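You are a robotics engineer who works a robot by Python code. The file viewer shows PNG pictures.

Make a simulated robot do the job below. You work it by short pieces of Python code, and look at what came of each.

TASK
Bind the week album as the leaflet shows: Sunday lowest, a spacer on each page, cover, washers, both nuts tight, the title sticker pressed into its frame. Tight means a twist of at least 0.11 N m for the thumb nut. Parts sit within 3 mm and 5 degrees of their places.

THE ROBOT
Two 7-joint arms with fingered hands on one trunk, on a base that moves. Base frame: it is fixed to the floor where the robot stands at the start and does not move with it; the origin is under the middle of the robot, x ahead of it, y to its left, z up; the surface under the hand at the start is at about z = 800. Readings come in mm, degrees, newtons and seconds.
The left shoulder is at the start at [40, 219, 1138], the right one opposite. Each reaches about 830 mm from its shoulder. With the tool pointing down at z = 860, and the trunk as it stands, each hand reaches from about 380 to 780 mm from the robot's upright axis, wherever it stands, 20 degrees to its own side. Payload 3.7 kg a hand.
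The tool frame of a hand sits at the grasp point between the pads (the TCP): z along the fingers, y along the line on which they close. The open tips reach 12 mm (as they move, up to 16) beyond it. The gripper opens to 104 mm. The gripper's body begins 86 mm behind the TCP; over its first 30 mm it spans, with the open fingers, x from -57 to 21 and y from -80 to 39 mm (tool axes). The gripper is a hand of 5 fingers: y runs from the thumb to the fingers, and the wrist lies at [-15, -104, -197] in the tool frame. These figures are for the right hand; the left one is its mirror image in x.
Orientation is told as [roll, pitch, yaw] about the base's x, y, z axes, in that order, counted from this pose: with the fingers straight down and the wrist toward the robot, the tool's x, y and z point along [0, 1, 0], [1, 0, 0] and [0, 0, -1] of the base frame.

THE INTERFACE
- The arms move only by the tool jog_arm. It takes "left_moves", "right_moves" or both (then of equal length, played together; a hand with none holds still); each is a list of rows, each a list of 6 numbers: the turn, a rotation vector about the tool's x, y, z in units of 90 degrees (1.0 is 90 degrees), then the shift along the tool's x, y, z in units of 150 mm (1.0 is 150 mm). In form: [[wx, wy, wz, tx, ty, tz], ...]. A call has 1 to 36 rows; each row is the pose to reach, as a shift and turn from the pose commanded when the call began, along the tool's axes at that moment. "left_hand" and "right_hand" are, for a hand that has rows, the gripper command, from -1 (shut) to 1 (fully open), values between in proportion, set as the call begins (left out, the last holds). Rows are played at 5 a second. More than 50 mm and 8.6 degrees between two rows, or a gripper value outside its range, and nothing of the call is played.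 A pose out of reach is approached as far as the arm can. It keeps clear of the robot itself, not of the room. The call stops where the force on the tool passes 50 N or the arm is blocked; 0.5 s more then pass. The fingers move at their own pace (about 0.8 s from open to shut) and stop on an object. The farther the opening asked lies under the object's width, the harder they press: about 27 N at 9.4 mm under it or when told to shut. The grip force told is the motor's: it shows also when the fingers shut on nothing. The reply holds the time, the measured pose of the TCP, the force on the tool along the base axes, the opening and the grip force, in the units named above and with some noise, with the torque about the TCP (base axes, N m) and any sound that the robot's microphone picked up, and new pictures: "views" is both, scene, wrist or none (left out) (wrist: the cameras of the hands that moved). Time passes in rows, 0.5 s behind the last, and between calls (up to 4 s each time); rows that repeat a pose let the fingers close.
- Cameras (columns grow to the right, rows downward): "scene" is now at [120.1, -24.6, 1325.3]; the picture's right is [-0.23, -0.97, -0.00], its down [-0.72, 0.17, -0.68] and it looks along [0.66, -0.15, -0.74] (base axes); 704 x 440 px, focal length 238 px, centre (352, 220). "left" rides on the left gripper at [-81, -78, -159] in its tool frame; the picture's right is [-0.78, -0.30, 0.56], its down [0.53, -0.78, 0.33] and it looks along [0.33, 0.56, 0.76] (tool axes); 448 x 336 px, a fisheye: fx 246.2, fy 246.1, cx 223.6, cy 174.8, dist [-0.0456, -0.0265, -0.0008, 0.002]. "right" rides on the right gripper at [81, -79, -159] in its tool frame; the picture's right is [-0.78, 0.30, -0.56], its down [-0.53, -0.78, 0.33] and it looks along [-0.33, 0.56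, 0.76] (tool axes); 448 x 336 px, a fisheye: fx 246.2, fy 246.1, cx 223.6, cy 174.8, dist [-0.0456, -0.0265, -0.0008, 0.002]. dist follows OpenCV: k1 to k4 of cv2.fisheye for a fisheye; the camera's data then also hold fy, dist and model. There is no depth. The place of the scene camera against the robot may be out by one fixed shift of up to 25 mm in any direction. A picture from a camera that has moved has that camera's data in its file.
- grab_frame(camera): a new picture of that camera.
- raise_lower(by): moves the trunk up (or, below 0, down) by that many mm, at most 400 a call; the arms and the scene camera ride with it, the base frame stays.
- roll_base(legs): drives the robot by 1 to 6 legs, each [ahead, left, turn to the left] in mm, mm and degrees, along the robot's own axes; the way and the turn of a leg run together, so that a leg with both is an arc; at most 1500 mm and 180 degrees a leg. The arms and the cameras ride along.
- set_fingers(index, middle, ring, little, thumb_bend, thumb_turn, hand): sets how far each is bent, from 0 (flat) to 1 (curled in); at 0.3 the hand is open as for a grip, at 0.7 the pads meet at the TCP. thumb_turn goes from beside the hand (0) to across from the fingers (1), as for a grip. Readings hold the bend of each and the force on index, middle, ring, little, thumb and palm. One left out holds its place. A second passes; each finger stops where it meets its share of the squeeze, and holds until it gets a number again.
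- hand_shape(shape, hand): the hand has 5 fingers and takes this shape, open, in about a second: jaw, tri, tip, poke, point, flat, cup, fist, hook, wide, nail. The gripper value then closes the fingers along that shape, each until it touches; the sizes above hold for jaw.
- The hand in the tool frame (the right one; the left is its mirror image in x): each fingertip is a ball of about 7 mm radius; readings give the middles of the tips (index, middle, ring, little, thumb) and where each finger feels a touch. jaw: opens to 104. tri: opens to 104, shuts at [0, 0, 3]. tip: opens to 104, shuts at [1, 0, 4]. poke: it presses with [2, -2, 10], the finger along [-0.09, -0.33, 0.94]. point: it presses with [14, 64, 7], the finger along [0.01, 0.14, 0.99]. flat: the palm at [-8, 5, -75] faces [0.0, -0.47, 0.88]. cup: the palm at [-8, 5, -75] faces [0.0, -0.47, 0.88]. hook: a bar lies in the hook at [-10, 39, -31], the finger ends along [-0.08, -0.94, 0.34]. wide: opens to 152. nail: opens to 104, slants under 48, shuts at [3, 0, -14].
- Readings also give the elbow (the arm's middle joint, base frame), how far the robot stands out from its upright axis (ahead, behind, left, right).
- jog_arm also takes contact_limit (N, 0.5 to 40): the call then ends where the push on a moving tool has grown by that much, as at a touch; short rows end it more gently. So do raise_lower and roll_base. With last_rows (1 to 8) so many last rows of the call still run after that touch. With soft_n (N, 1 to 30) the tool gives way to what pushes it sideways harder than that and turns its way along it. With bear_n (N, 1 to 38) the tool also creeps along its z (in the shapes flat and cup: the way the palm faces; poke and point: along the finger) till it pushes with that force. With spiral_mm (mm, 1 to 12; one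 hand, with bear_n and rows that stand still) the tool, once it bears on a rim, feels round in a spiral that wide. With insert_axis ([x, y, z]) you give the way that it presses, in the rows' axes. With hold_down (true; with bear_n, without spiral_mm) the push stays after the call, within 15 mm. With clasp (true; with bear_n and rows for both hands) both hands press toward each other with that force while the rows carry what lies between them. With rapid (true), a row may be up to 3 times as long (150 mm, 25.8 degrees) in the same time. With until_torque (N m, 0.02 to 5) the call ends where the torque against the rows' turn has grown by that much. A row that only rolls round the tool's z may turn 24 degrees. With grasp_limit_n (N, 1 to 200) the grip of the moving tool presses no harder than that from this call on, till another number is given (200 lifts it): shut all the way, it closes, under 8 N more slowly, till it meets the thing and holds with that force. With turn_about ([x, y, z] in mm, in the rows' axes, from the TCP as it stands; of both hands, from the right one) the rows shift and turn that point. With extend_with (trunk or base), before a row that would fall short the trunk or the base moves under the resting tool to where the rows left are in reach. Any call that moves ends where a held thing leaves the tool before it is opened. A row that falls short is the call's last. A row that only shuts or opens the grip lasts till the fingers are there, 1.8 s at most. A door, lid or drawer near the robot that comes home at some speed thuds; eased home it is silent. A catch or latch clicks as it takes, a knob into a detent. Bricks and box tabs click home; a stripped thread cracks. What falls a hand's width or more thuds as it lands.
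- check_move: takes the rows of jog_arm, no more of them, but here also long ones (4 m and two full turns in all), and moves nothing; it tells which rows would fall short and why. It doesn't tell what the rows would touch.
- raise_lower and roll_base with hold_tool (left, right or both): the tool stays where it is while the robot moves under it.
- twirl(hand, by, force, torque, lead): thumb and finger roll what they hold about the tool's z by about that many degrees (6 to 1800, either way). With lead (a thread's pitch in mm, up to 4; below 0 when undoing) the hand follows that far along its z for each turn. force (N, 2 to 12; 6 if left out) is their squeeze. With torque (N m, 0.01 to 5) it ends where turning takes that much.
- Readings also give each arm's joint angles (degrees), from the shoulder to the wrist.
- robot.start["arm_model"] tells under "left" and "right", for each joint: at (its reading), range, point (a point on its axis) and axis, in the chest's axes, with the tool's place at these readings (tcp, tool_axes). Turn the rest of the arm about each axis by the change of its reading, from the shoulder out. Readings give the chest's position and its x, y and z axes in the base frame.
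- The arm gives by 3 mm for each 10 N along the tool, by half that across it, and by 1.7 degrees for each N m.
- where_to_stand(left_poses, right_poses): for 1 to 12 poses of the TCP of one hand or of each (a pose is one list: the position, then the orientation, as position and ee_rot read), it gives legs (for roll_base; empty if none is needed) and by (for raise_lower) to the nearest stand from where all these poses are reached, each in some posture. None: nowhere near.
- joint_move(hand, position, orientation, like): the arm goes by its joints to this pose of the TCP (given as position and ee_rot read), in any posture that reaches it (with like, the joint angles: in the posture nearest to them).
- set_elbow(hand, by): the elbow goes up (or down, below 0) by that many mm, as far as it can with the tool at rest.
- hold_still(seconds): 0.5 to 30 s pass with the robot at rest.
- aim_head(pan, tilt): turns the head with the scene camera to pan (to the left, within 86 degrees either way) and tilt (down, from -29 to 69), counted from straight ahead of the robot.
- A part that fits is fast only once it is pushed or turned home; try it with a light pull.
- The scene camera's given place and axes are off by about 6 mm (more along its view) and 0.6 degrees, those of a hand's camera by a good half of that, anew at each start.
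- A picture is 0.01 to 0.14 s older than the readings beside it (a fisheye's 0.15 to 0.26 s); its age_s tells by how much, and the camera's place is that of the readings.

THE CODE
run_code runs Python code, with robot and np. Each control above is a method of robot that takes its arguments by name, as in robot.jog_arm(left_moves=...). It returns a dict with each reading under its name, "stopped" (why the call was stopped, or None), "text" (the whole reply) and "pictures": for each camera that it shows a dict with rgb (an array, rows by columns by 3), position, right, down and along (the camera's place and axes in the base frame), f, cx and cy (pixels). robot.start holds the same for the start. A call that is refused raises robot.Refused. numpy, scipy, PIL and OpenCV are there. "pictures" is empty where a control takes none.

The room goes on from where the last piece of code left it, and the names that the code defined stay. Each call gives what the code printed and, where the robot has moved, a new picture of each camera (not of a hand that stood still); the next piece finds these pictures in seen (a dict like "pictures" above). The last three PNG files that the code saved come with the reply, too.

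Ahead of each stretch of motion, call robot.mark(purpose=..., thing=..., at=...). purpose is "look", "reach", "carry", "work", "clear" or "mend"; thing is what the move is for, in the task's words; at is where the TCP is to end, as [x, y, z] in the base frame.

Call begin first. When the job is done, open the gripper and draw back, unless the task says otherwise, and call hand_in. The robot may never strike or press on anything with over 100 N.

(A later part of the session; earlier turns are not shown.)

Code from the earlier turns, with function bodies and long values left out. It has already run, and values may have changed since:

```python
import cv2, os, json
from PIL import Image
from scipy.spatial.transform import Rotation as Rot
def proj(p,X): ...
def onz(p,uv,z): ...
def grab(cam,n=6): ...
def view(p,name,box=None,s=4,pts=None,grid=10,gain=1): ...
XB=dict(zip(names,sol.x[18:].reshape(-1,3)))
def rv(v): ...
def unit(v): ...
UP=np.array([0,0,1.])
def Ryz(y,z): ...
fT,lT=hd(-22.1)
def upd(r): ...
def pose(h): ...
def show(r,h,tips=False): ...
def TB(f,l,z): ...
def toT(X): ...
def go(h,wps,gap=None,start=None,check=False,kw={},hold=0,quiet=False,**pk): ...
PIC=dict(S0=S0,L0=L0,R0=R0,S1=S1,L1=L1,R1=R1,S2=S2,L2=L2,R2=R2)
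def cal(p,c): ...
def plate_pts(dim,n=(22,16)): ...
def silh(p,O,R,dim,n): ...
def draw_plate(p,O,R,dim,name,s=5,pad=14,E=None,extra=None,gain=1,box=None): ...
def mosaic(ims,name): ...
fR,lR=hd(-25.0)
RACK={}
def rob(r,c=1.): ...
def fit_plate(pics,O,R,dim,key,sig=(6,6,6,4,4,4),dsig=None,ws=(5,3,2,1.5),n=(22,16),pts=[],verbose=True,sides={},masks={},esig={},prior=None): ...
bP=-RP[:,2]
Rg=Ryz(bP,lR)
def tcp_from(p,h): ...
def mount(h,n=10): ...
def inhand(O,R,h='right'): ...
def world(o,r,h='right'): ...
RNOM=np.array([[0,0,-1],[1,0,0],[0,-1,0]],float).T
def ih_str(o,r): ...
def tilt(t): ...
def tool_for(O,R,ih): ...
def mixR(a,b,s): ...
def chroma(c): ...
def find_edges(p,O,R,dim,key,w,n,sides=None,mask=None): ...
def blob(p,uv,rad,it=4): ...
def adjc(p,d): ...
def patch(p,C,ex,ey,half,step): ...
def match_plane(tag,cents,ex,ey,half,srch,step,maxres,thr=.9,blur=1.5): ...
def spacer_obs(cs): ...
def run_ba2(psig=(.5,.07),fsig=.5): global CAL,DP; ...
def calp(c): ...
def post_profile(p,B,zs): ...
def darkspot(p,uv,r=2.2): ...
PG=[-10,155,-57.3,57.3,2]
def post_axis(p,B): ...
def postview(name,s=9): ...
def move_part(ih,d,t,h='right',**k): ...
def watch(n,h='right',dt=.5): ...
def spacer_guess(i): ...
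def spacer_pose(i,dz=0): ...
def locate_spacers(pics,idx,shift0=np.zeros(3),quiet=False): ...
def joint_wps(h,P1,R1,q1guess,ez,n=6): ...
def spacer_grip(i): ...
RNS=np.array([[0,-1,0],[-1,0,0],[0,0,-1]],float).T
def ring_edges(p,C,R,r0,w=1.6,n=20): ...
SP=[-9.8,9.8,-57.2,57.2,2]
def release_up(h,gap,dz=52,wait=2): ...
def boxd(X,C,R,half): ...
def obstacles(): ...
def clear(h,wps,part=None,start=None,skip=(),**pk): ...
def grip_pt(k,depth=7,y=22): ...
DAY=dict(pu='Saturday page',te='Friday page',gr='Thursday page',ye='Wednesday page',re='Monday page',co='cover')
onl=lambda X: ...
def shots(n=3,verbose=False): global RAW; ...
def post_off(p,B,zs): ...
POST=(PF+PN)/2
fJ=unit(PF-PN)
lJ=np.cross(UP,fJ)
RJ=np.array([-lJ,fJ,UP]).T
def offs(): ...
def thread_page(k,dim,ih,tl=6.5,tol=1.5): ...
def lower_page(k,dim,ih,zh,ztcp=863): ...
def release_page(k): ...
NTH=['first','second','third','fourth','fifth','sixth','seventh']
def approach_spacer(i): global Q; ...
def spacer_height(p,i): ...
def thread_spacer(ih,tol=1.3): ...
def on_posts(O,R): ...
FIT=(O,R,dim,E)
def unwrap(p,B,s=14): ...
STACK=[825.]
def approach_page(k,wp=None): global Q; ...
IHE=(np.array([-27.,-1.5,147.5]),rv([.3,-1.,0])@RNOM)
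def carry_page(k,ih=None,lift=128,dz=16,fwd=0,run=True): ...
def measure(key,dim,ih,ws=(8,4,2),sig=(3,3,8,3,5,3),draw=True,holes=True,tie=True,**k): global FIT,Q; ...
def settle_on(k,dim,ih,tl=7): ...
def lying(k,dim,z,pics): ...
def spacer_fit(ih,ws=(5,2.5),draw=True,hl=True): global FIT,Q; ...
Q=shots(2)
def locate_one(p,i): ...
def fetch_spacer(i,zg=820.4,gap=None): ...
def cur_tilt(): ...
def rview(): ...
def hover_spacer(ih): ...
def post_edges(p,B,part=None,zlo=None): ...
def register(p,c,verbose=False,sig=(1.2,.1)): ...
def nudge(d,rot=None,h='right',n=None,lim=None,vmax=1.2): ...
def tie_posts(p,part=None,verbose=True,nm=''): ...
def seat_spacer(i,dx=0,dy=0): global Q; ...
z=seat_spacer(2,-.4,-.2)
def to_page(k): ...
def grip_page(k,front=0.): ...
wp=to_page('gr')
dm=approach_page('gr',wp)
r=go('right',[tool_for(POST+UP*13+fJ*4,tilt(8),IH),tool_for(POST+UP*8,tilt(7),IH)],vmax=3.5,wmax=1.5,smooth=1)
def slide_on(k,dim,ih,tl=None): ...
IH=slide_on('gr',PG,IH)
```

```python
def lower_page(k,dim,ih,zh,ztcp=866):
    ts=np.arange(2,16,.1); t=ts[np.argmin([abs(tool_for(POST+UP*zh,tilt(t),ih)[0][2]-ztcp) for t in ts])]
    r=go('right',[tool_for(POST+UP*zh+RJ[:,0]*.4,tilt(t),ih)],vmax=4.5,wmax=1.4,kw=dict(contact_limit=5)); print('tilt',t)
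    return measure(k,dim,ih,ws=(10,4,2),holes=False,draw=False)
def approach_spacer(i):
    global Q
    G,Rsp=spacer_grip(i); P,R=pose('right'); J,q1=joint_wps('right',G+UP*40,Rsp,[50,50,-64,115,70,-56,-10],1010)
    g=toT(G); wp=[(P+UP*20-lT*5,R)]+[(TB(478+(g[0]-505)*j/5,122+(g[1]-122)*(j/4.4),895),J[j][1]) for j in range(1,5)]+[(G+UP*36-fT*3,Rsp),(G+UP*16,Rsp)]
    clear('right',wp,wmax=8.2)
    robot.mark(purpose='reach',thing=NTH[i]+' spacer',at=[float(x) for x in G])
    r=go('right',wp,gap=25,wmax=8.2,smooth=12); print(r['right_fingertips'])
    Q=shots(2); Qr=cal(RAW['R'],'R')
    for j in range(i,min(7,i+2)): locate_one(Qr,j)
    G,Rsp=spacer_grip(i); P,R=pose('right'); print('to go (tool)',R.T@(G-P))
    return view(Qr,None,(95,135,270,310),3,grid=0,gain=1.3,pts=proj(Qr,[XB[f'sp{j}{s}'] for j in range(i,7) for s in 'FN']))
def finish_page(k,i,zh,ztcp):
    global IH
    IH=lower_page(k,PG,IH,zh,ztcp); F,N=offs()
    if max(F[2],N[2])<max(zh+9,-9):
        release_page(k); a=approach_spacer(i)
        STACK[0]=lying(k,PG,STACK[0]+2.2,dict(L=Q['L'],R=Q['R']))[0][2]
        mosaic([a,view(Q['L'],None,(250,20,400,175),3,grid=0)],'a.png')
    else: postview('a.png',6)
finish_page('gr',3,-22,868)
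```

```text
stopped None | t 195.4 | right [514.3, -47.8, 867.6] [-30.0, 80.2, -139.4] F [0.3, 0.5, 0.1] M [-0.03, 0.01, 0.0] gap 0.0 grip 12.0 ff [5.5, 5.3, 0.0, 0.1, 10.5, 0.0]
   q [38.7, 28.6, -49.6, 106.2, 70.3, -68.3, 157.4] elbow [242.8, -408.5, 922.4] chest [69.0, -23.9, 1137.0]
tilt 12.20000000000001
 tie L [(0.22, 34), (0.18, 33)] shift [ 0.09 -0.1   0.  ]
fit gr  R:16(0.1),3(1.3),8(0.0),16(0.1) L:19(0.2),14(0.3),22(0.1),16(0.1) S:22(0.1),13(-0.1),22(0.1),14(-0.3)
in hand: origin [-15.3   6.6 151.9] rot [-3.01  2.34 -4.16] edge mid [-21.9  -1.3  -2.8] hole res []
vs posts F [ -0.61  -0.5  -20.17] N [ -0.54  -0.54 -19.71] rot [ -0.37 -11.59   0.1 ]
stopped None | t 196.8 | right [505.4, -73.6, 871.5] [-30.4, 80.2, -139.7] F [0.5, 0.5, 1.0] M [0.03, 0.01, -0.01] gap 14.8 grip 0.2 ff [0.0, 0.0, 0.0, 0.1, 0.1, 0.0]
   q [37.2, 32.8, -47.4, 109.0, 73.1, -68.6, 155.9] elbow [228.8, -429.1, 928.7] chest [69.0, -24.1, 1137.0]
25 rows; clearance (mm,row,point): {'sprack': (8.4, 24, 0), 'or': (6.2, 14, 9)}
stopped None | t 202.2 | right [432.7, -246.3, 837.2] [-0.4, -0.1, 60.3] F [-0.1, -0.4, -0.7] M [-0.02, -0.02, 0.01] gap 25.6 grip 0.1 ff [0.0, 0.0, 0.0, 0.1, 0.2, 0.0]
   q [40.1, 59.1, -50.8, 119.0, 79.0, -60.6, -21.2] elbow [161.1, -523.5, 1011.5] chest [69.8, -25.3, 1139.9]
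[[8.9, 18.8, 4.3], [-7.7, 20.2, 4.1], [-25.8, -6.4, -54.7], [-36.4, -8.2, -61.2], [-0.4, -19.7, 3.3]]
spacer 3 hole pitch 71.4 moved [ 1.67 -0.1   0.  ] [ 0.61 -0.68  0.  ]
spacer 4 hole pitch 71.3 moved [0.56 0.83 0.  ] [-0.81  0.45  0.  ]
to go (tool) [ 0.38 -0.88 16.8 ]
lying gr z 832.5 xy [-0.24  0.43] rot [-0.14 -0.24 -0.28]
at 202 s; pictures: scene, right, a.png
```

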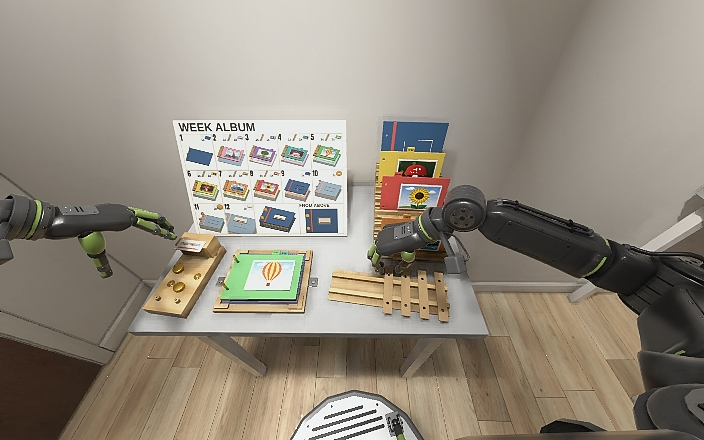

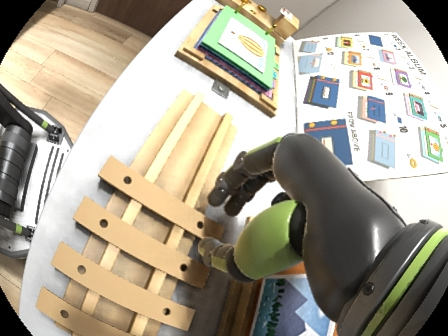

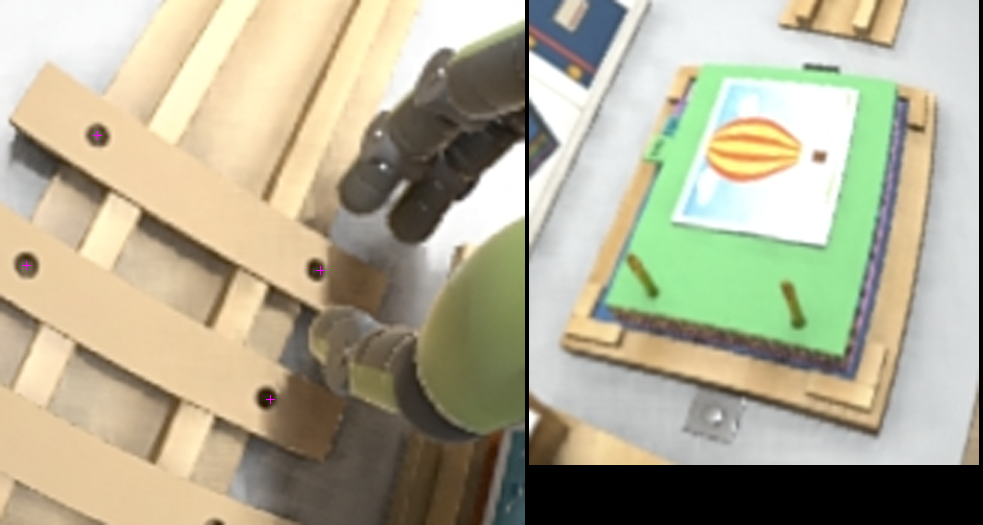

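```python
def align_spacer(ih,tol=.6):
    ih=hover_spacer(ih)
    for it in range(2):
        F,N=offs(); e=-(F+N)/2
        if max(np.abs(F[:2]).max(),np.abs(N[:2]).max())<tol+.15 and np.linalg.norm(e[:2])<tol: break
        dz=min(0,4.8+e[2]); yaw=-np.degrees(Rot.from_matrix(RJ.T@FIT[1]).as_rotvec())[2]
        P,R=pose('right'); Ry=rv([0,0,yaw if abs(yaw)>.3 else 0]); O=FIT[0]
        go('right',[(O+RJ@[e[0],e[1],dz]+Ry@(P-O),Ry@R)],vmax=1.2,ease=False,hold=1)
        ih=spacer_fit(ih,ws=(3,2),draw=False,hl=False)
    mosaic([rview(),postview(None,6)],'a.png'); return ih
IHSE=(np.array([41.,-3.3,2.]),rv([2,-.8,-1.3])@RNS)
IHs=fetch_spacer(3)
if IHs: IHs=align_spacer(IHs)
```

```text
stopped None | t 203.6 | right [431.2, -247.7, 819.6] [0.3, 0.0, 60.9] F [0.2, -0.3, 0.8] M [-0.01, 0.01, 0.02] gap 25.9 grip 0.1 ff [0.0, 0.1, 0.0, 0.0, 0.0, 0.0]
   q [38.5, 58.4, -51.7, 117.0, 78.7, -59.1, -23.4] elbow [160.3, -521.9, 1007.7] chest [69.7, -25.2, 1139.9]
stopped None | t 204.7 | right [431.2, -248.0, 819.7] [0.2, 0.1, 60.7] F [0.8, -0.6, 0.1] M [0.01, 0.0, -0.05] gap 18.0 grip 9.1 ff [3.9, 4.1, 0.0, 0.1, 8.0, 0.0]
   q [38.5, 58.4, -51.6, 117.0, 78.7, -59.2, -23.4] elbow [160.3, -521.9, 1007.7] chest [69.7, -25.2, 1139.9]
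   tips [[7.9, 14.2, 3.6], [-8.7, 15.2, 4.2], [-24.2, -7.5, -58.8], [-36.0, -7.7, -64.0], [-0.6, -15.6, 2.0]] bend [0.64, 0.64, 0.97, 0.99, 0.63, 1.0]
[[9.4, 10.7, 3.1], [-9.4, 9.9, 4.1], None, None, [0.1, -10.0, 2.6]]
stopped None | t 208.2 | right [586.5, 90.7, 874.3] [0.7, -0.9, 67.4] F [0.0, -1.1, -0.2] M [0.02, -0.03, -0.02] gap 16.5 grip 9.3 ff [3.8, 4.2, 0.1, 0.0, 7.9, 0.0]
   q [69.1, -4.6, -69.9, 64.1, 71.2, -62.2, -14.5] elbow [376.3, -246.5, 1032.1] chest [71.1, -22.0, 1138.9]
[[7.9, 14.2, 3.6], [-8.7, 15.2, 4.2], [-25.0, -3.7, -66.1], [-36.7, -5.6, -70.1], [0.2, -17.0, 2.7]]
 tie R [(-0.04, 45)] shift [-0.   -0.02  0.  ]
fit sp  R:-,22(0.3),6(-0.1),22(0.1) L:-,22(0.3),6(0.7),22(0.5)
in hand [41.38 -3.14  2.33] [ 3.29 -0.58 -0.26]
vs posts F [-4.4  -3.29 12.35] N [-5.52 -3.33 12.5 ] rot [-0.14 -2.38 -0.91]
stopped None | t 209.9 | right [587.3, 82.0, 866.4] [0.7, -1.4, 68.3] F [-0.4, -0.5, -0.7] M [0.03, -0.01, -0.01] gap 16.5 grip 8.7 ff [3.6, 4.3, 0.0, 0.1, 8.0, 0.0]
   q [74.4, -1.9, -80.1, 64.5, 81.1, -54.9, -14.5] elbow [382.3, -261.4, 1055.5] chest [71.1, -22.1, 1139.0]
fit sp  R:-,20(0.2),6(-0.2),22(0.1) L:-,21(0.2),6(0.5),22(0.2)
in hand [41.22 -0.14  1.8 ] [ 1.94 -1.43  0.16]
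vs posts F [0.77 0.85 5.54] N [0.23 0.82 4.66] rot [ 0.72 -0.54 -0.45]
stopped None | t 210.7 | right [587.5, 83.4, 866.3] [0.8, -1.3, 68.9] F [-0.3, -0.9, 0.1] M [-0.01, 0.0, 0.0] gap 14.3 grip 9.1 ff [3.7, 4.5, 0.0, 0.0, 8.2, 0.0]
   q [75.7, -1.9, -82.8, 64.0, 83.9, -53.2, -15.2] elbow [386.5, -264.1, 1064.8] chest [70.8, -22.1, 1140.8]
 tie L [(-0.52, 16)] shift [-0.2   0.17  0.  ]
fit sp  R:-,21(0.1),6(-0.2),22(0.1) L:-,22(0.2),6(0.9),21(0.2)
in hand [42.69 -0.52  3.55] [ 1.71 -2.68  1.5 ]
vs posts F [ 0.64 -0.99  4.47] N [-0.83 -0.98  2.19] rot [ 1.87 -0.42 -1.21]
stopped None | t 211.7 | right [588.3, 85.0, 866.3] [0.7, -1.2, 70.3] F [0.5, -0.1, 0.0] M [0.01, 0.05, 0.01] gap 14.3 grip 8.8 ff [3.5, 4.6, 0.0, 0.0, 8.2, 0.0]
   q [77.8, -2.3, -85.2, 62.5, 88.5, -52.2, -17.9] elbow [388.7, -259.6, 1073.7] chest [71.3, -22.7, 1137.0]
fit sp  R:-,21(0.1),6(-0.2),22(0.1) L:-,21(0.2),6(0.5),21(0.2)
in hand [42.37 -0.59  4.15] [ 2.   -2.63  1.43]
vs posts F [-0.95 -0.47  3.83] N [-0.62 -0.48  1.48] rot [ 1.92 -0.78  0.26]
at 212 s; pictures: scene, right, a.png
```

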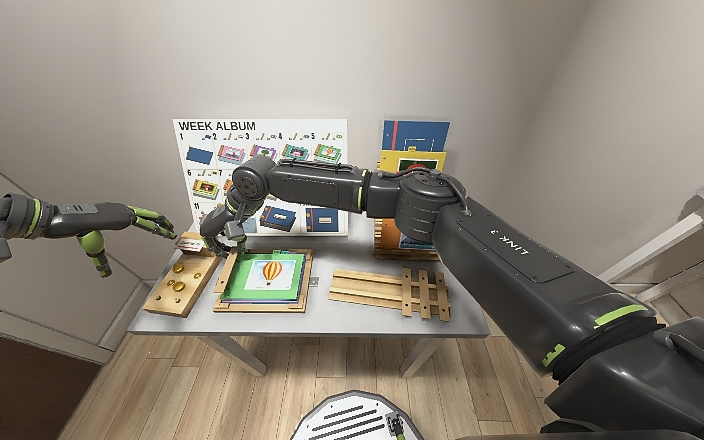

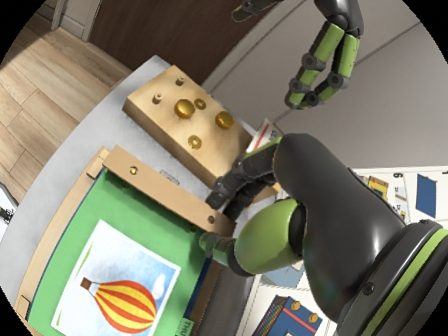

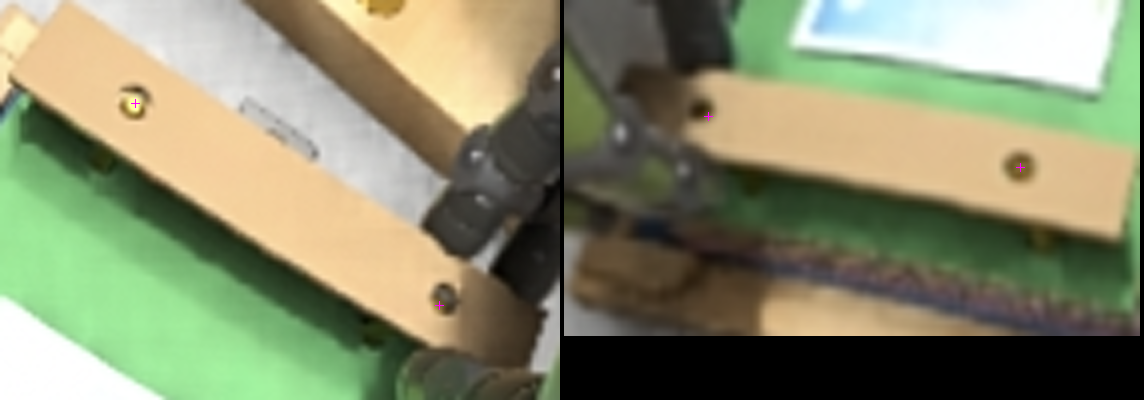

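```python
r=nudge([[.9,.4,-.3],[.9,.4,-5.5]],vmax=1.3)
IHs=spacer_fit(IHs,ws=(4,2),draw=False,hl=False); mosaic([rview(),postview(None,6)],'a.png')
```

```text
stopped None | t 212.8 | right [588.2, 82.1, 861.0] [0.8, -1.1, 70.3] F [-0.5, 0.5, 0.4] M [-0.02, 0.02, -0.01] gap 14.3 grip 8.7 ff [3.8, 4.6, 0.0, 0.1, 8.3, 0.1]
   q [77.2, -2.3, -85.3, 62.2, 88.2, -51.9, -18.3] elbow [386.0, -260.4, 1067.3] chest [71.3, -22.8, 1137.0]
fit sp  R:-,21(0.1),5(-0.4),22(0.1) L:-,21(0.2),6(0.6),21(0.1)
in hand [42.78  1.23  2.07] [ 1.95 -2.62  1.54]
vs posts F [0.1  0.06 0.66] N [ 0.3   0.05 -1.55] rot [ 1.81 -0.83  0.16]
at 213 s; pictures: scene, right, a.png
```

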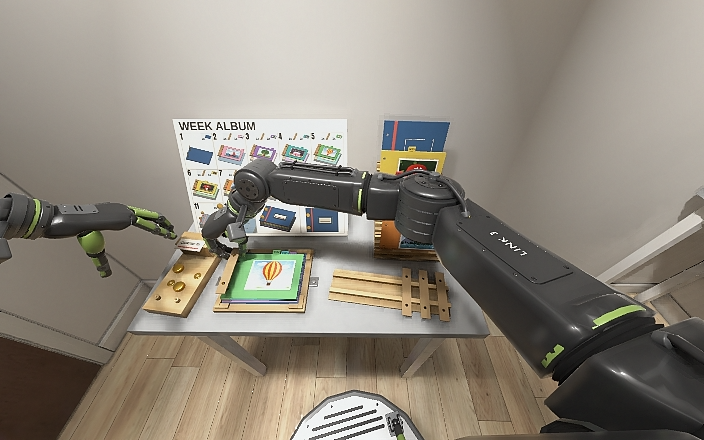

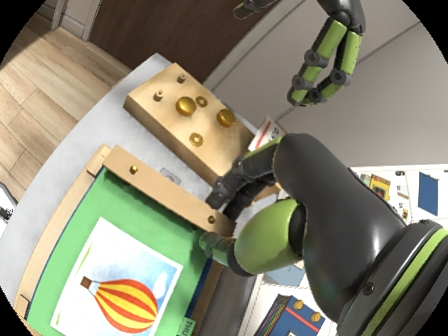

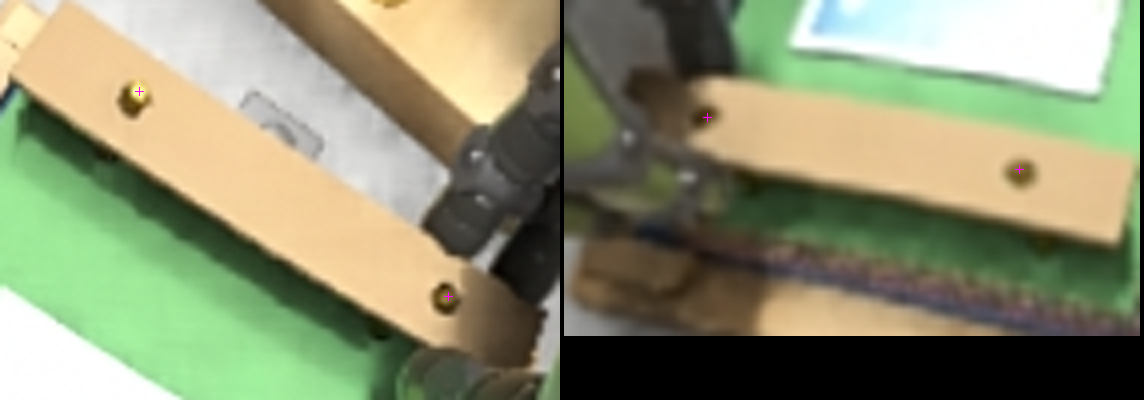

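```python
z=seat_spacer(3); os.replace('a.png','b.png')
if abs(z-STACK[0]-2.6)<1.3:
    STACK[0]=z; wp=to_page('ye'); clear('right',wp,smooth=14)
    dm=approach_page('ye',wp)
```

```text
stopped None | t 214.3 | right [588.0, 83.3, 845.2] [1.0, -1.2, 70.3] F [0.3, 1.0, 0.8] M [0.0, 0.03, -0.03] gap 15.6 grip 9.2 ff [4.5, 3.6, 0.0, 0.0, 8.1, 0.1]
   q [75.5, -2.5, -85.7, 61.5, 87.4, -50.8, -19.0] elbow [380.7, -257.6, 1061.2] chest [71.3, -22.7, 1137.0]
[[7.2, 10.3, 3.1], [-8.0, 9.8, 4.1], None, None, [-0.1, -9.9, 3.3]]
stopped None | t 216.7 | right [588.2, 83.6, 883.0] [0.9, -1.3, 70.4] F [0.1, 0.4, -0.6] M [-0.01, 0.0, 0.02] gap 26.1 grip 0.0 ff [0.0, 0.0, 0.0, 0.0, 0.1, 0.0]
   q [78.8, -2.0, -83.5, 63.4, 88.2, -54.2, -17.1] elbow [388.3, -258.9, 1081.1] chest [71.4, -22.9, 1137.0]
lying sp z 848.9 xy [ 0.09 -0.69] rot [-6.27 -1.01 -0.35]
at 217 s; pictures: scene, right, b.png
```

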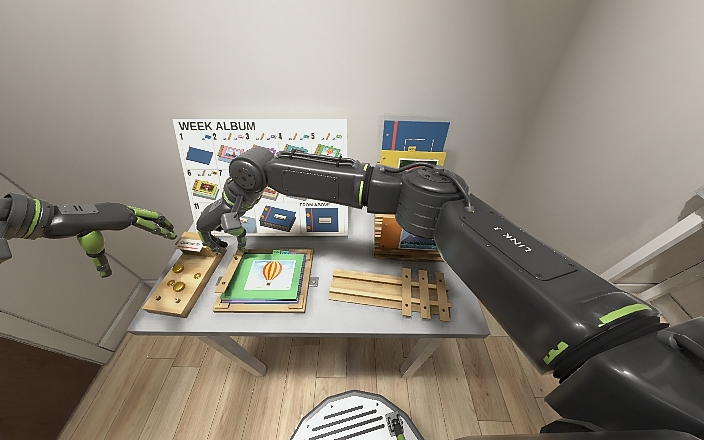

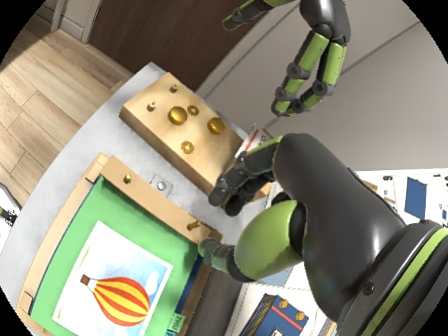

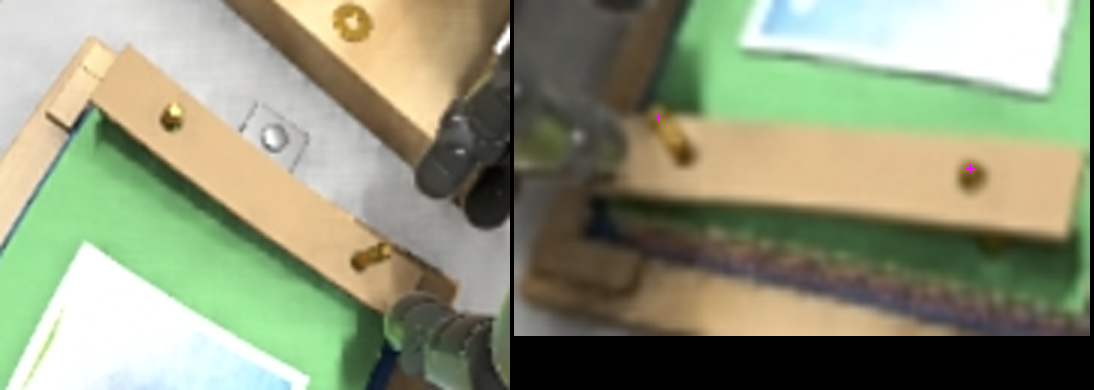

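```python
def tap(i,side,zend):
    global Q
    P,R=pose('right'); Rd=mixR(R,Ryz(lJ,-UP),.5); A=POST+fJ*46*side; A[2]=877; B=A.copy(); B[2]=zend
    robot.mark(purpose='mend',thing=NTH[i]+' spacer',at=[float(x) for x in B])
    r=go('right',[(np.r_[A[:2],882],Rd),(A,Rd)],vmax=25,smooth=4,gap=7)
    r=go('right',[(B,Rd)],vmax=4.5,kw=dict(contact_limit=5))
    Q=shots(2); O,R=lying('sp',SP,STACK[0]+2.5,dict(R=Q['R'],L=Q['L'])); mosaic([view(Q['R'],None,(150,150,320,280),3,grid=0),postview(None,6)],'a.png'); return O[2]
z=tap(3,-1,850)
```

```text
stopped None | t 218.3 | right [505.9, 114.8, 876.6] [0.5, -1.1, 69.2] F [-0.9, 0.8, 0.2] M [-0.02, 0.0, 0.06] gap 7.7 grip 0.2 ff [0.0, 0.0, 0.1, 0.0, 0.0, 0.1]
   q [79.8, 0.1, -89.8, 83.7, 75.2, -51.1, 8.0] elbow [390.4, -269.0, 1082.6] chest [71.2, -22.7, 1137.5]
stopped None | t 220.2 | right [504.3, 116.3, 850.0] [0.5, -0.5, 69.3] F [-0.1, -0.3, -0.5] M [0.02, 0.02, 0.02] gap 7.0 grip 0.1 ff [0.0, 0.1, 0.0, 0.1, 0.1, 0.0]
   q [77.2, -0.4, -91.4, 82.2, 73.4, -49.6, 7.4] elbow [384.0, -269.4, 1067.9] chest [71.1, -22.6, 1137.5]
lying sp z 833.9 xy [ 0.16 -0.55] rot [ 0.14 -1.02  0.13]
at 220 s; pictures: scene, right, a.png
```

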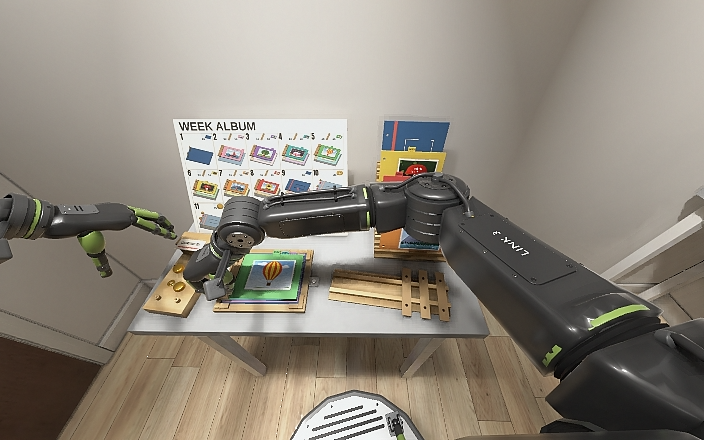

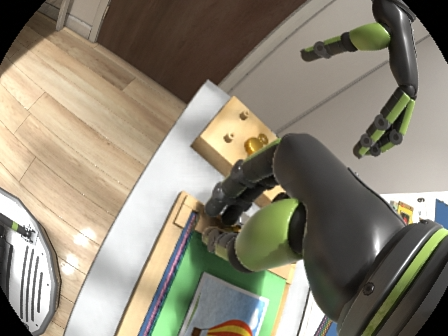

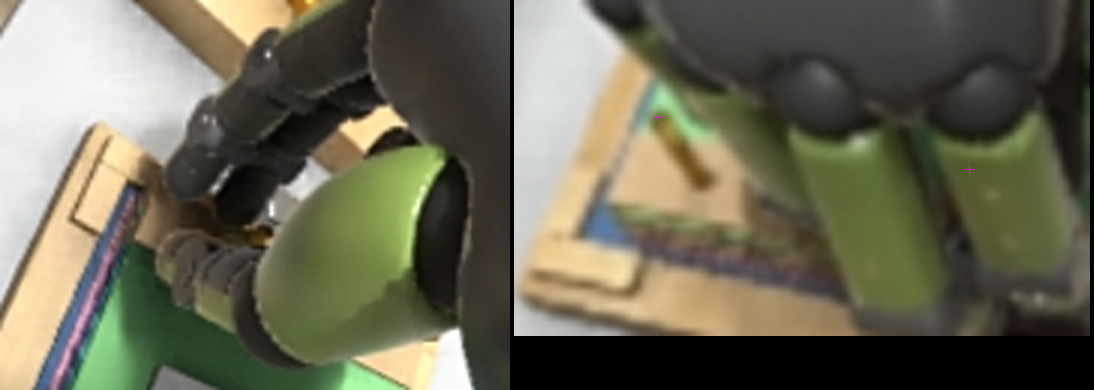

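```python
P,R=pose('right'); wp=[(np.r_[P[:2],886],R)]+to_page('ye'); wp[1]=(TB(470,200,935),wp[1][1]); clear('right',wp,smooth=14)
dm=approach_page('ye',wp); a=np.array(Image.open('a.png'))
Q['L']=register(cal(grab('left',2),'L'),'L'); z=lying('sp',SP,STACK[0]+2.5,dict(L=Q['L']))[0][2]
mosaic([a,postview(None,6)],'a.png')
```

```text
22 rows; clearance (mm,row,point): {'posts': (7.5, 0, 1), 'or': (7.1, 13, 11), 'ye': (12.0, 21, 0), 'stepco': (24.8, 21, 4)}
stopped None | t 226.0 | right [590.3, -498.0, 962.4] [89.8, 8.1, -24.7] F [0.3, 0.4, -1.1] M [0.04, -0.01, 0.02] gap 11.2 grip 0.2 ff [0.0, 0.0, 0.0, 0.1, 0.1, 0.0]
   q [25.7, 50.5, -8.3, 63.8, 130.6, -52.2, 13.2] elbow [146.3, -505.6, 966.6] chest [70.2, -25.2, 1139.9]
fit ye  R:18(0.2),1(0.5),-,13(0.0) S:20(-0.5),9(2.2),-,1(-2.2) R1:19(-0.6),5(-0.2),-,7(0.2) R0:16(-0.5),-,-,6(0.3)
grip point moved [-2.13  0.64 -0.9 ] to go (tool) [-5.46 -6.56 25.69]
lying sp z 834.0 xy [ 0.68 -0.41] rot [-0.49  0.83 -0.7 ]
at 226 s; pictures: scene, right, a.png
```

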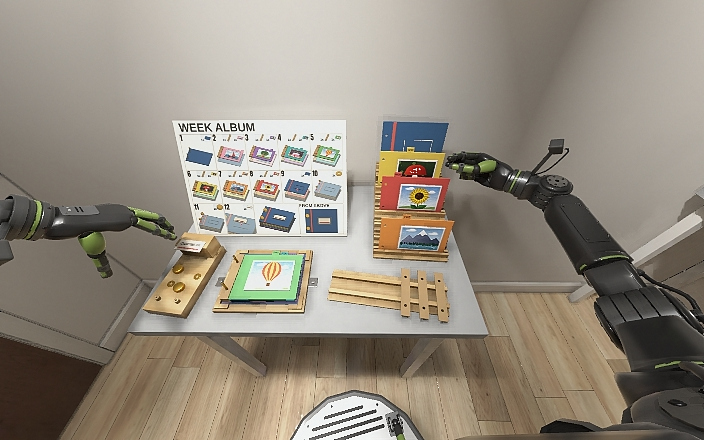

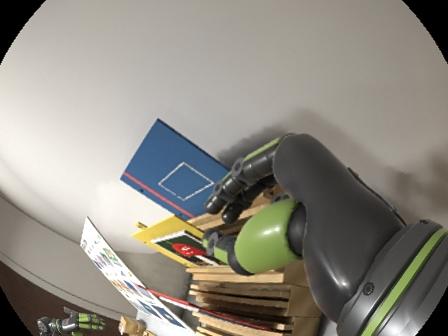

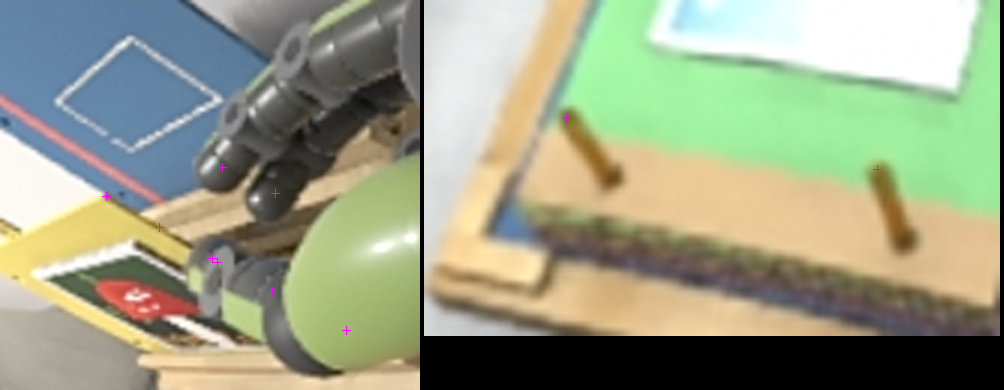

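```python
STACK[0]=834.6
def refit_rack(k):
    O0,R0_,d=RACK[k][:3]; pics=dict(R=Q['R'],S=register(Q['S'],'S'))
    O,R,d,E=fit_plate(pics,O0,R0_,d,k,sig=(6,1,1.5,.7,.5,.2),sides={c:(0,1,3) for c in pics},ws=(5,3,1.5),esig=dict(S=.7)); RACK[k]=(O,R,d,E)
    P,Rt=pose('right'); print('page moved (x right,y up,z front)',R0_.T@(O-O0),'to go (tool)',Rt.T@(grip_pt(k)-P)); return pics
pics=refit_rack('ye')
for k in ['re','or','co']:
    O0,R0_,d=RACK[k][:3]; O,R,d,E=fit_plate(dict(S=pics['S']),O0,R0_,d,k,sig=(6,.3,.3,.1,.1,.1),sides=dict(S=(0,1,3)),ws=(5,3,1.5)); print(k,R0_.T@(O-O0)); RACK[k]=(O,R,d,E)
def approach_page(k,wp=None):
    global Q
    G=grip_pt(k); robot.mark(purpose='reach',thing=DAY[k],at=[float(x) for x in G])
    r=go('right',wp or to_page(k),gap=11,smooth=14)
    Q=dict(R=cal(grab('right',2),'R'),S=cal(grab('scene',2),'S')); refit_rack(k); O,R,d,E=RACK[k]; P,Rt=pose('right')
    view(Q['R'],'a.png',(140,150,280,280),3,grid=0,gain=1.4,pts=proj(Q['R'],[O+R@[d[1],y,-1] for y in (-30,0,22,40,d[3])]))
    return np.linalg.norm(grip_pt(k)-G)
def grip_page(k,front=0.):
    G=grip_pt(k,8)-bP*front; P,R=pose('right'); e=R.T@(G-P); wp=[(G-lR*min(e[2]-2,19),Rg),(G,Rg)] if np.hypot(e[0],e[1])>2.5 else [(G,Rg)]
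    r=go('right',wp,vmax=6,smooth=2,kw=dict(contact_limit=4)); print(r.get('right_touch')); P,R=pose('right'); e=R.T@(G-P); print('left to go',e)
    if e[2]>2.2: return False
    r=upd(robot.jog_arm(right_moves=[[0]*6]*2,right_hand=-1,grasp_limit_n=12)); show(r,'right',True); print(r.get('right_touch'))
    return r['right_finger forces'][4]>6
IHE=(np.array([-25.,1.,148.5]),rv([-.7,-.3,-1])@RNOM)
if grip_page('ye'):
    r=carry_page('ye',lift=110,dz=18,fwd=4)
    IH=measure('ye',PG,IHE,ws=(12,6,3,2))
```

```text
fit ye  R:18(0.2),2(-0.1),-,14(0.1) S:19(-0.7),10(0.1),-,13(-0.3)
page moved (x right,y up,z front) [-7.12 -0.68 -1.25] to go (tool) [-6.27 -5.73 32.78]
fit re  S:17(-0.1),15(0.1),-,15(0.1)
re [-0.34  0.13 -0.1 ]
fit or  S:3(-0.2),14(-0.1),-,6(-0.2)
or [0.07 0.02 0.03]
fit co  S:20(0.1),9(0.1),-,9(0.0)
co [-0.4  -0.28  0.07]
stopped None | t 228.5 | right [598.0, -464.2, 955.9] [89.9, 8.1, -25.1] F [-0.6, -0.5, -0.7] M [0.02, -0.03, 0.02] gap 11.2 grip 0.1 ff [0.0, 0.0, 0.0, 0.1, 0.0, 0.0]
   q [22.6, 49.2, -8.9, 70.9, 128.5, -45.7, 15.8] elbow [139.0, -494.4, 954.5] chest [70.2, -25.1, 1139.9]
None
left to go [ 1.05  0.43 -0.17]
stopped None | t 230.0 | right [597.3, -461.6, 956.9] [89.9, 8.0, -25.2] F [0.1, -0.4, 0.6] M [-0.01, 0.0, -0.01] gap 1.7 grip 11.9 ff [4.0, 5.9, 0.0, 0.0, 9.8, 0.1]
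   q [22.4, 49.2, -8.9, 71.2, 128.5, -45.5, 15.9] elbow [139.0, -494.4, 954.5] chest [70.3, -25.1, 1139.9]
   tips [[7.4, 5.3, 2.7], [-9.2, 5.9, 3.5], [-24.5, -7.0, -62.9], [-35.9, -8.7, -67.1], [-0.5, -6.8, 2.2]] bend [0.71, 0.7, 0.99, 1.0, 0.69, 1.0]
[[7.8, -0.2, 2.7], [-9.0, 1.4, 3.7], None, None, [-0.1, -1.4, 3.0]]
18 rows; clearance (mm,row,point): {'re': (19.6, 2, 31), 'posts': (15.5, 17, 38)}
stopped None | t 235.1 | right [517.2, -49.3, 893.0] [-12.4, 84.8, -124.1] F [-0.9, -0.2, 0.1] M [-0.02, -0.01, -0.02] gap 1.7 grip 12.0 ff [4.5, 5.0, 0.0, 0.0, 9.6, 0.0]
   q [48.4, 36.1, -62.2, 110.8, 72.0, -54.8, 164.6] elbow [257.7, -447.2, 968.2] chest [70.1, -24.7, 1137.9]
[[8.5, 5.9, 3.4], [-9.2, 5.9, 3.5], [-24.1, -3.6, -65.9], [-37.1, -5.7, -70.6], [-0.5, -6.8, 2.2]]
 tie L [(0.05, 43)] shift [ 0.01 -0.02  0.  ]
fit ye  R:6(-0.1),3(1.4),11(0.0),14(-0.5) L:19(0.1),10(-0.1),16(-0.0),15(0.0) S:20(0.2),14(-0.1),9(-0.1),16(0.5)
in hand: origin [-21.4   2.4 145.7] rot [-1.84  0.13  0.07] edge mid [-21.7  -2.6  -9.2] hole res [array([0.02, 0.03]), array([ 0.08, -0.09])]
vs posts F [ 3.69  3.93 17.44] N [ 3.1   3.9  18.87] rot [-1.2  -6.91 -0.41]
at 235 s; pictures: scene, right, a.png
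```

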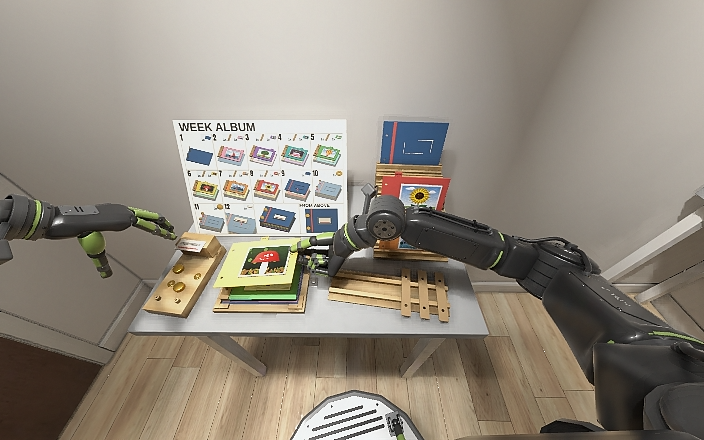

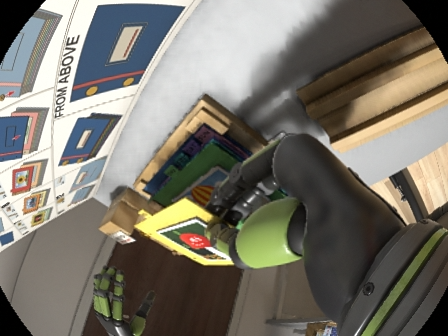

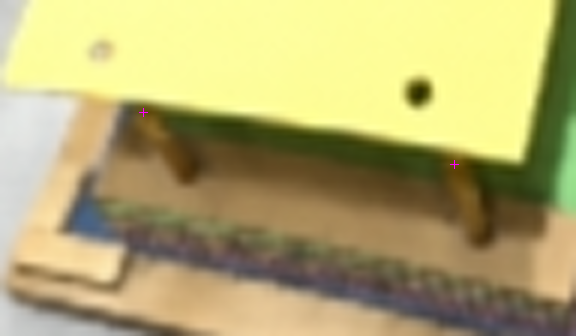

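```python
def thread_page(k,dim,ih,tl=6.5):
    F,N=offs(); z=(F[2]+N[2])/2
    go('right',[tool_for(POST+UP*max(z-3,8),tilt(tl),ih),tool_for(POST+UP*6,tilt(tl),ih)],vmax=3.5,wmax=1.2,smooth=1)
    ih=measure(k,dim,ih,ws=(5,3,2),draw=False)
    return slide_on(k,dim,ih)
IH=thread_page('ye',PG,IH)
```

```text
stopped None | t 237.3 | right [513.7, -44.5, 880.7] [-2.8, 85.1, -114.2] F [-0.2, 0.0, -0.1] M [0.0, -0.04, 0.01] gap 1.7 grip 11.8 ff [4.4, 5.1, 0.1, 0.0, 9.6, 0.0]
   q [46.8, 35.7, -63.0, 110.7, 69.9, -53.2, 163.9] elbow [252.7, -441.6, 966.0] chest [70.1, -24.5, 1137.9]
fit ye  R:11(-0.0),4(0.9),12(0.1),4(-0.3) L:19(0.1),10(0.3),18(-0.1),14(0.0) S:20(-0.0),12(-0.2),21(0.1),16(0.2)
in hand: origin [-21.8   3.4 145.9] rot [-2.31  0.21 -0.23] edge mid [-22.4  -2.8  -9. ] hole res [array([0.06, 0.08]), array([0.12, 0.05])]
vs posts F [ 0.3  -2.1   4.93] N [ 0.07 -2.14  4.92] rot [-0.   -7.21 -0.19]
stopped None | t 239.3 | right [517.6, -46.6, 873.6] [-3.2, 85.1, -114.6] F [0.5, 0.4, 0.0] M [-0.03, 0.04, 0.03] gap 1.7 grip 12.2 ff [4.4, 5.2, 0.1, 0.0, 9.7, 0.0]
   q [46.4, 35.4, -63.1, 109.2, 70.2, -52.6, 162.4] elbow [249.9, -444.8, 963.8] chest [70.1, -24.5, 1137.9]
fit ye  R:11(-0.1),4(1.1),13(0.1),3(-0.3) L:20(0.0),9(0.1),18(-0.1),14(0.1) S:20(-0.1),14(-0.1),20(0.2),16(0.2)
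in hand: origin [-24.    2.3 146.6] rot [-1.96 -0.27 -0.12] edge mid [-23.3  -3.   -8.3] hole res []
vs posts F [-0.29  0.06 -1.24] N [ 0.05  0.02 -1.01] rot [-0.17 -6.86  0.29]
at 239 s; pictures: scene, right, a.png
```

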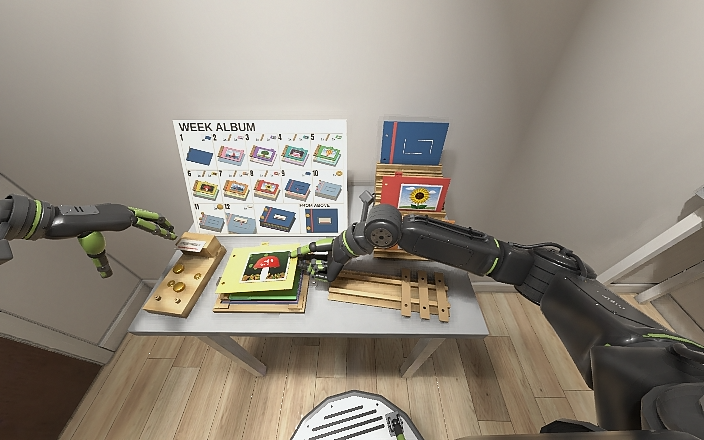

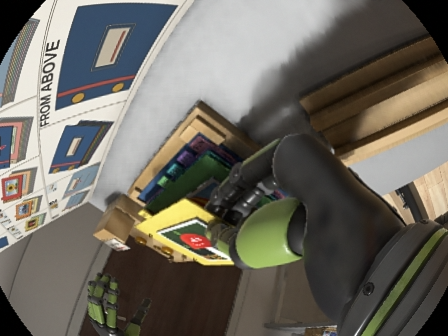

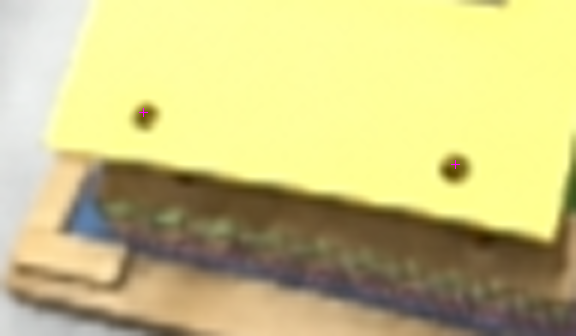

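```python
def locate_one(p,i):
    uv=[]
    for s in 'FN':
        X=XB[f'sp{i}{s}']; u=proj(p,X)[0]; rad=np.linalg.norm(proj(p,X+3*p['right'])[0]-u); b=blob(p,u,rad+.5,10)[0]
        if s=='F': b=darkspot(p,b,rad+.6)
        uv.append(b)
    F,N=onz(p,uv,817.8); L=np.linalg.norm(F-N); print('spacer',i,'hole pitch',L.round(1),'moved',toT(F-XB[f'sp{i}F']),toT(N-XB[f'sp{i}N']))
    if abs(L-70)<3: XB[f'sp{i}F'],XB[f'sp{i}N']=F,N
def approach_spacer(i):
    global Q
    G,Rsp=spacer_grip(i); P,R=pose('right'); J,q1=joint_wps('right',G+UP*40,Rsp,[50,50,-64,115,70,-56,-10],1010)
    g=toT(G); wp=[(P+UP*20-lT*5,R)]+[(TB(470+(g[0]-520)*j/5,122+(g[1]-122)*(j/4.4),897),J[j][1]) for j in range(1,5)]+[(G+UP*36-fT*4,Rsp),(G+UP*16,Rsp)]
    clear('right',wp,wmax=8.2)
    robot.mark(purpose='reach',thing=NTH[i]+' spacer',at=[float(x) for x in G])
    r=go('right',wp,gap=25,wmax=8.2,smooth=12); print(r['right_fingertips'])
    Q=shots(2); Qr=cal(RAW['R'],'R')
    for j in range(i,min(7,i+2)): locate_one(Qr,j)
    G,Rsp=spacer_grip(i); P,R=pose('right'); print('to go (tool)',R.T@(G-P))
    return view(Qr,None,(95,135,270,310),3,grid=0,gain=1.3,pts=proj(Qr,[XB[f'sp{j}{s}'] for j in range(i,7) for s in 'FN']))
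finish_page('ye',4,-18,868)
```

```text
stopped None | t 240.8 | right [516.2, -45.3, 868.5] [0.4, 80.6, -110.8] F [-0.5, 0.3, -0.7] M [-0.02, -0.01, -0.01] gap 1.7 grip 12.0 ff [4.6, 4.8, 0.1, 0.0, 9.7, 0.1]
   q [48.5, 34.2, -64.4, 109.1, 68.3, -57.0, 165.1] elbow [258.4, -440.1, 965.1] chest [70.2, -24.4, 1137.9]
tilt 11.300000000000008
 tie L [(-0.0, 17)] shift [-0.  0.  0.]
fit ye  R:15(-0.0),4(1.8),14(-0.0),1(-0.3) L:20(-0.0),11(0.2),19(-0.1),15(0.1) S:19(0.2),11(-0.2),21(0.0),16(0.3)
in hand: origin [-21.7  -4.4 146.7] rot [1.08 0.36 0.4 ] edge mid [-22.7  -1.5  -8.3] hole res []
vs posts F [ -0.15   0.15 -11.26] N [ -0.4    0.11 -10.93] rot [-0.29 -8.32 -0.19]
stopped None | t 242.7 | right [507.5, -70.7, 872.9] [0.0, 80.8, -111.2] F [0.4, 0.3, 0.7] M [-0.02, -0.03, -0.01] gap 12.3 grip 0.1 ff [0.0, 0.1, 0.0, 0.0, 0.0, 0.0]
   q [48.2, 39.0, -63.9, 111.8, 71.2, -56.0, 163.3] elbow [249.6, -457.3, 971.5] chest [69.9, -23.2, 1140.5]
24 rows; clearance (mm,row,point): {'sprack': (8.4, 23, 0), 'or': (18.8, 23, 11)}
stopped None | t 248.7 | right [412.3, -280.7, 837.1] [-0.1, 0.1, 60.3] F [1.0, 0.5, 0.5] M [0.0, 0.01, -0.01] gap 23.2 grip 0.0 ff [0.1, 0.0, 0.0, 0.0, 0.0, 0.0]
   q [50.1, 70.0, -65.0, 120.3, 87.6, -51.1, -26.4] elbow [136.0, -549.6, 1064.9] chest [68.9, -24.8, 1139.4]
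[[8.2, 19.4, 4.7], [-8.5, 20.4, 4.4], [-24.9, -7.2, -55.4], [-36.9, -8.2, -61.7], [-0.3, -19.9, 2.4]]
spacer 4 hole pitch 70.6 moved [-0.46 -0.26  0.3 ] [0.34 0.61 0.3 ]
spacer 5 hole pitch 70.6 moved [0.55 1.01 0.3 ] [-0.16  0.77  0.3 ]
to go (tool) [-0.62 -1.13 16.7 ]
lying ye z 836.1 xy [-1.35  0.15] rot [-0.06 -0.66 -0.2 ]
at 249 s; pictures: scene, right, a.png
```

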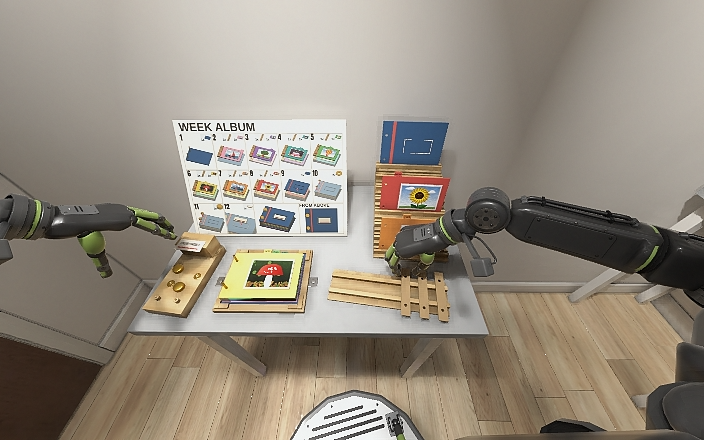

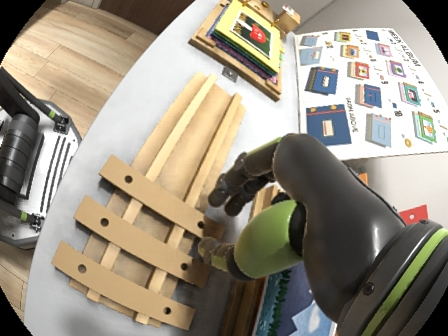

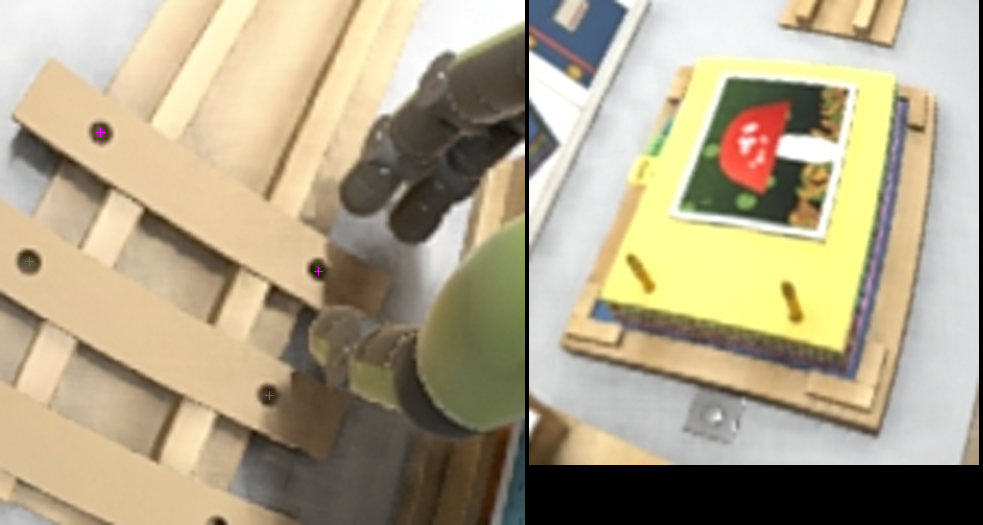

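```python
STACK[0]=836.8
IHSE=(np.array([41.5,-2.5,2.]),rv([2,-.8,-.8])@RNS)
IHs=fetch_spacer(4,820.2)
if IHs: IHs=hover_spacer(IHs)
```

```text
stopped None | t 250.0 | right [412.9, -280.8, 819.8] [-0.1, -0.3, 59.7] F [0.0, 0.1, -0.3] M [-0.02, 0.0, 0.01] gap 23.2 grip 0.0 ff [0.1, 0.0, 0.1, 0.0, 0.0, 0.1]
   q [48.0, 69.5, -65.8, 119.0, 86.4, -48.5, -27.3] elbow [137.2, -547.3, 1057.6] chest [68.8, -24.8, 1139.4]
stopped None | t 251.5 | right [413.0, -280.7, 820.0] [-0.1, -0.4, 59.8] F [-0.4, -0.2, 0.9] M [0.01, 0.02, 0.03] gap 14.4 grip 8.9 ff [5.0, 4.0, 0.0, 0.0, 9.1, 0.0]
   q [48.0, 69.5, -65.8, 119.0, 86.4, -48.5, -27.3] elbow [135.0, -550.9, 1061.0] chest [68.8, -24.8, 1139.4]
   tips [[9.7, 13.7, 3.9], [-8.0, 16.4, 4.3], [-25.4, -7.0, -62.7], [-35.3, -7.5, -68.3], [-0.7, -15.1, 3.8]] bend [0.64, 0.64, 1.0, 1.0, 0.64, 1.0]
[[9.5, 10.1, 4.4], [-9.2, 10.3, 2.5], None, None, [-0.3, -9.6, 2.8]]
stopped None | t 255.9 | right [589.6, 84.8, 872.5] [1.0, -0.8, 67.7] F [0.3, 0.5, -0.7] M [-0.02, -0.01, 0.0] gap 14.7 grip 8.5 ff [5.0, 3.9, 0.1, 0.1, 9.0, 0.0]
   q [73.1, -3.1, -76.8, 63.5, 78.1, -57.7, -14.2] elbow [383.0, -253.6, 1053.5] chest [70.8, -22.7, 1140.4]
[[9.7, 13.7, 3.9], [-7.9, 15.4, 3.0], [-24.7, -4.4, -65.5], [-36.7, -5.0, -71.4], [-0.7, -15.1, 3.8]]
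fit sp  R:-,21(0.3),6(0.0),21(0.2) L:-,22(0.2),6(-0.9),22(0.4)
in hand [43.85 -2.97  3.41] [ 1.48 -1.94 -2.51]
vs posts F [-1.59 -0.75 10.39] N [ 0.39 -0.76  9.24] rot [ 0.95 -0.66  1.62]
stopped None | t 257.0 | right [588.2, 83.2, 866.7] [1.9, -0.7, 66.4] F [0.3, 0.0, 0.4] M [-0.01, 0.0, -0.01] gap 15.3 grip 9.4 ff [5.6, 3.5, 0.1, 0.1, 9.1, 0.1]
   q [77.0, -2.0, -83.7, 64.0, 84.4, -53.3, -11.7] elbow [389.6, -259.9, 1071.2] chest [71.9, -21.9, 1135.8]
fit sp  R:-,20(0.3),6(0.0),22(0.2) L:-,22(0.2),6(-0.5),21(0.3)
in hand [43.4  -3.3   2.47] [ 1.67 -1.82 -2.08]
vs posts F [ 0.84 -1.06  5.58] N [ 0.72 -1.11  5.68] rot [-0.08 -0.93 -0.09]
at 257 s; pictures: scene, right, a.png
```

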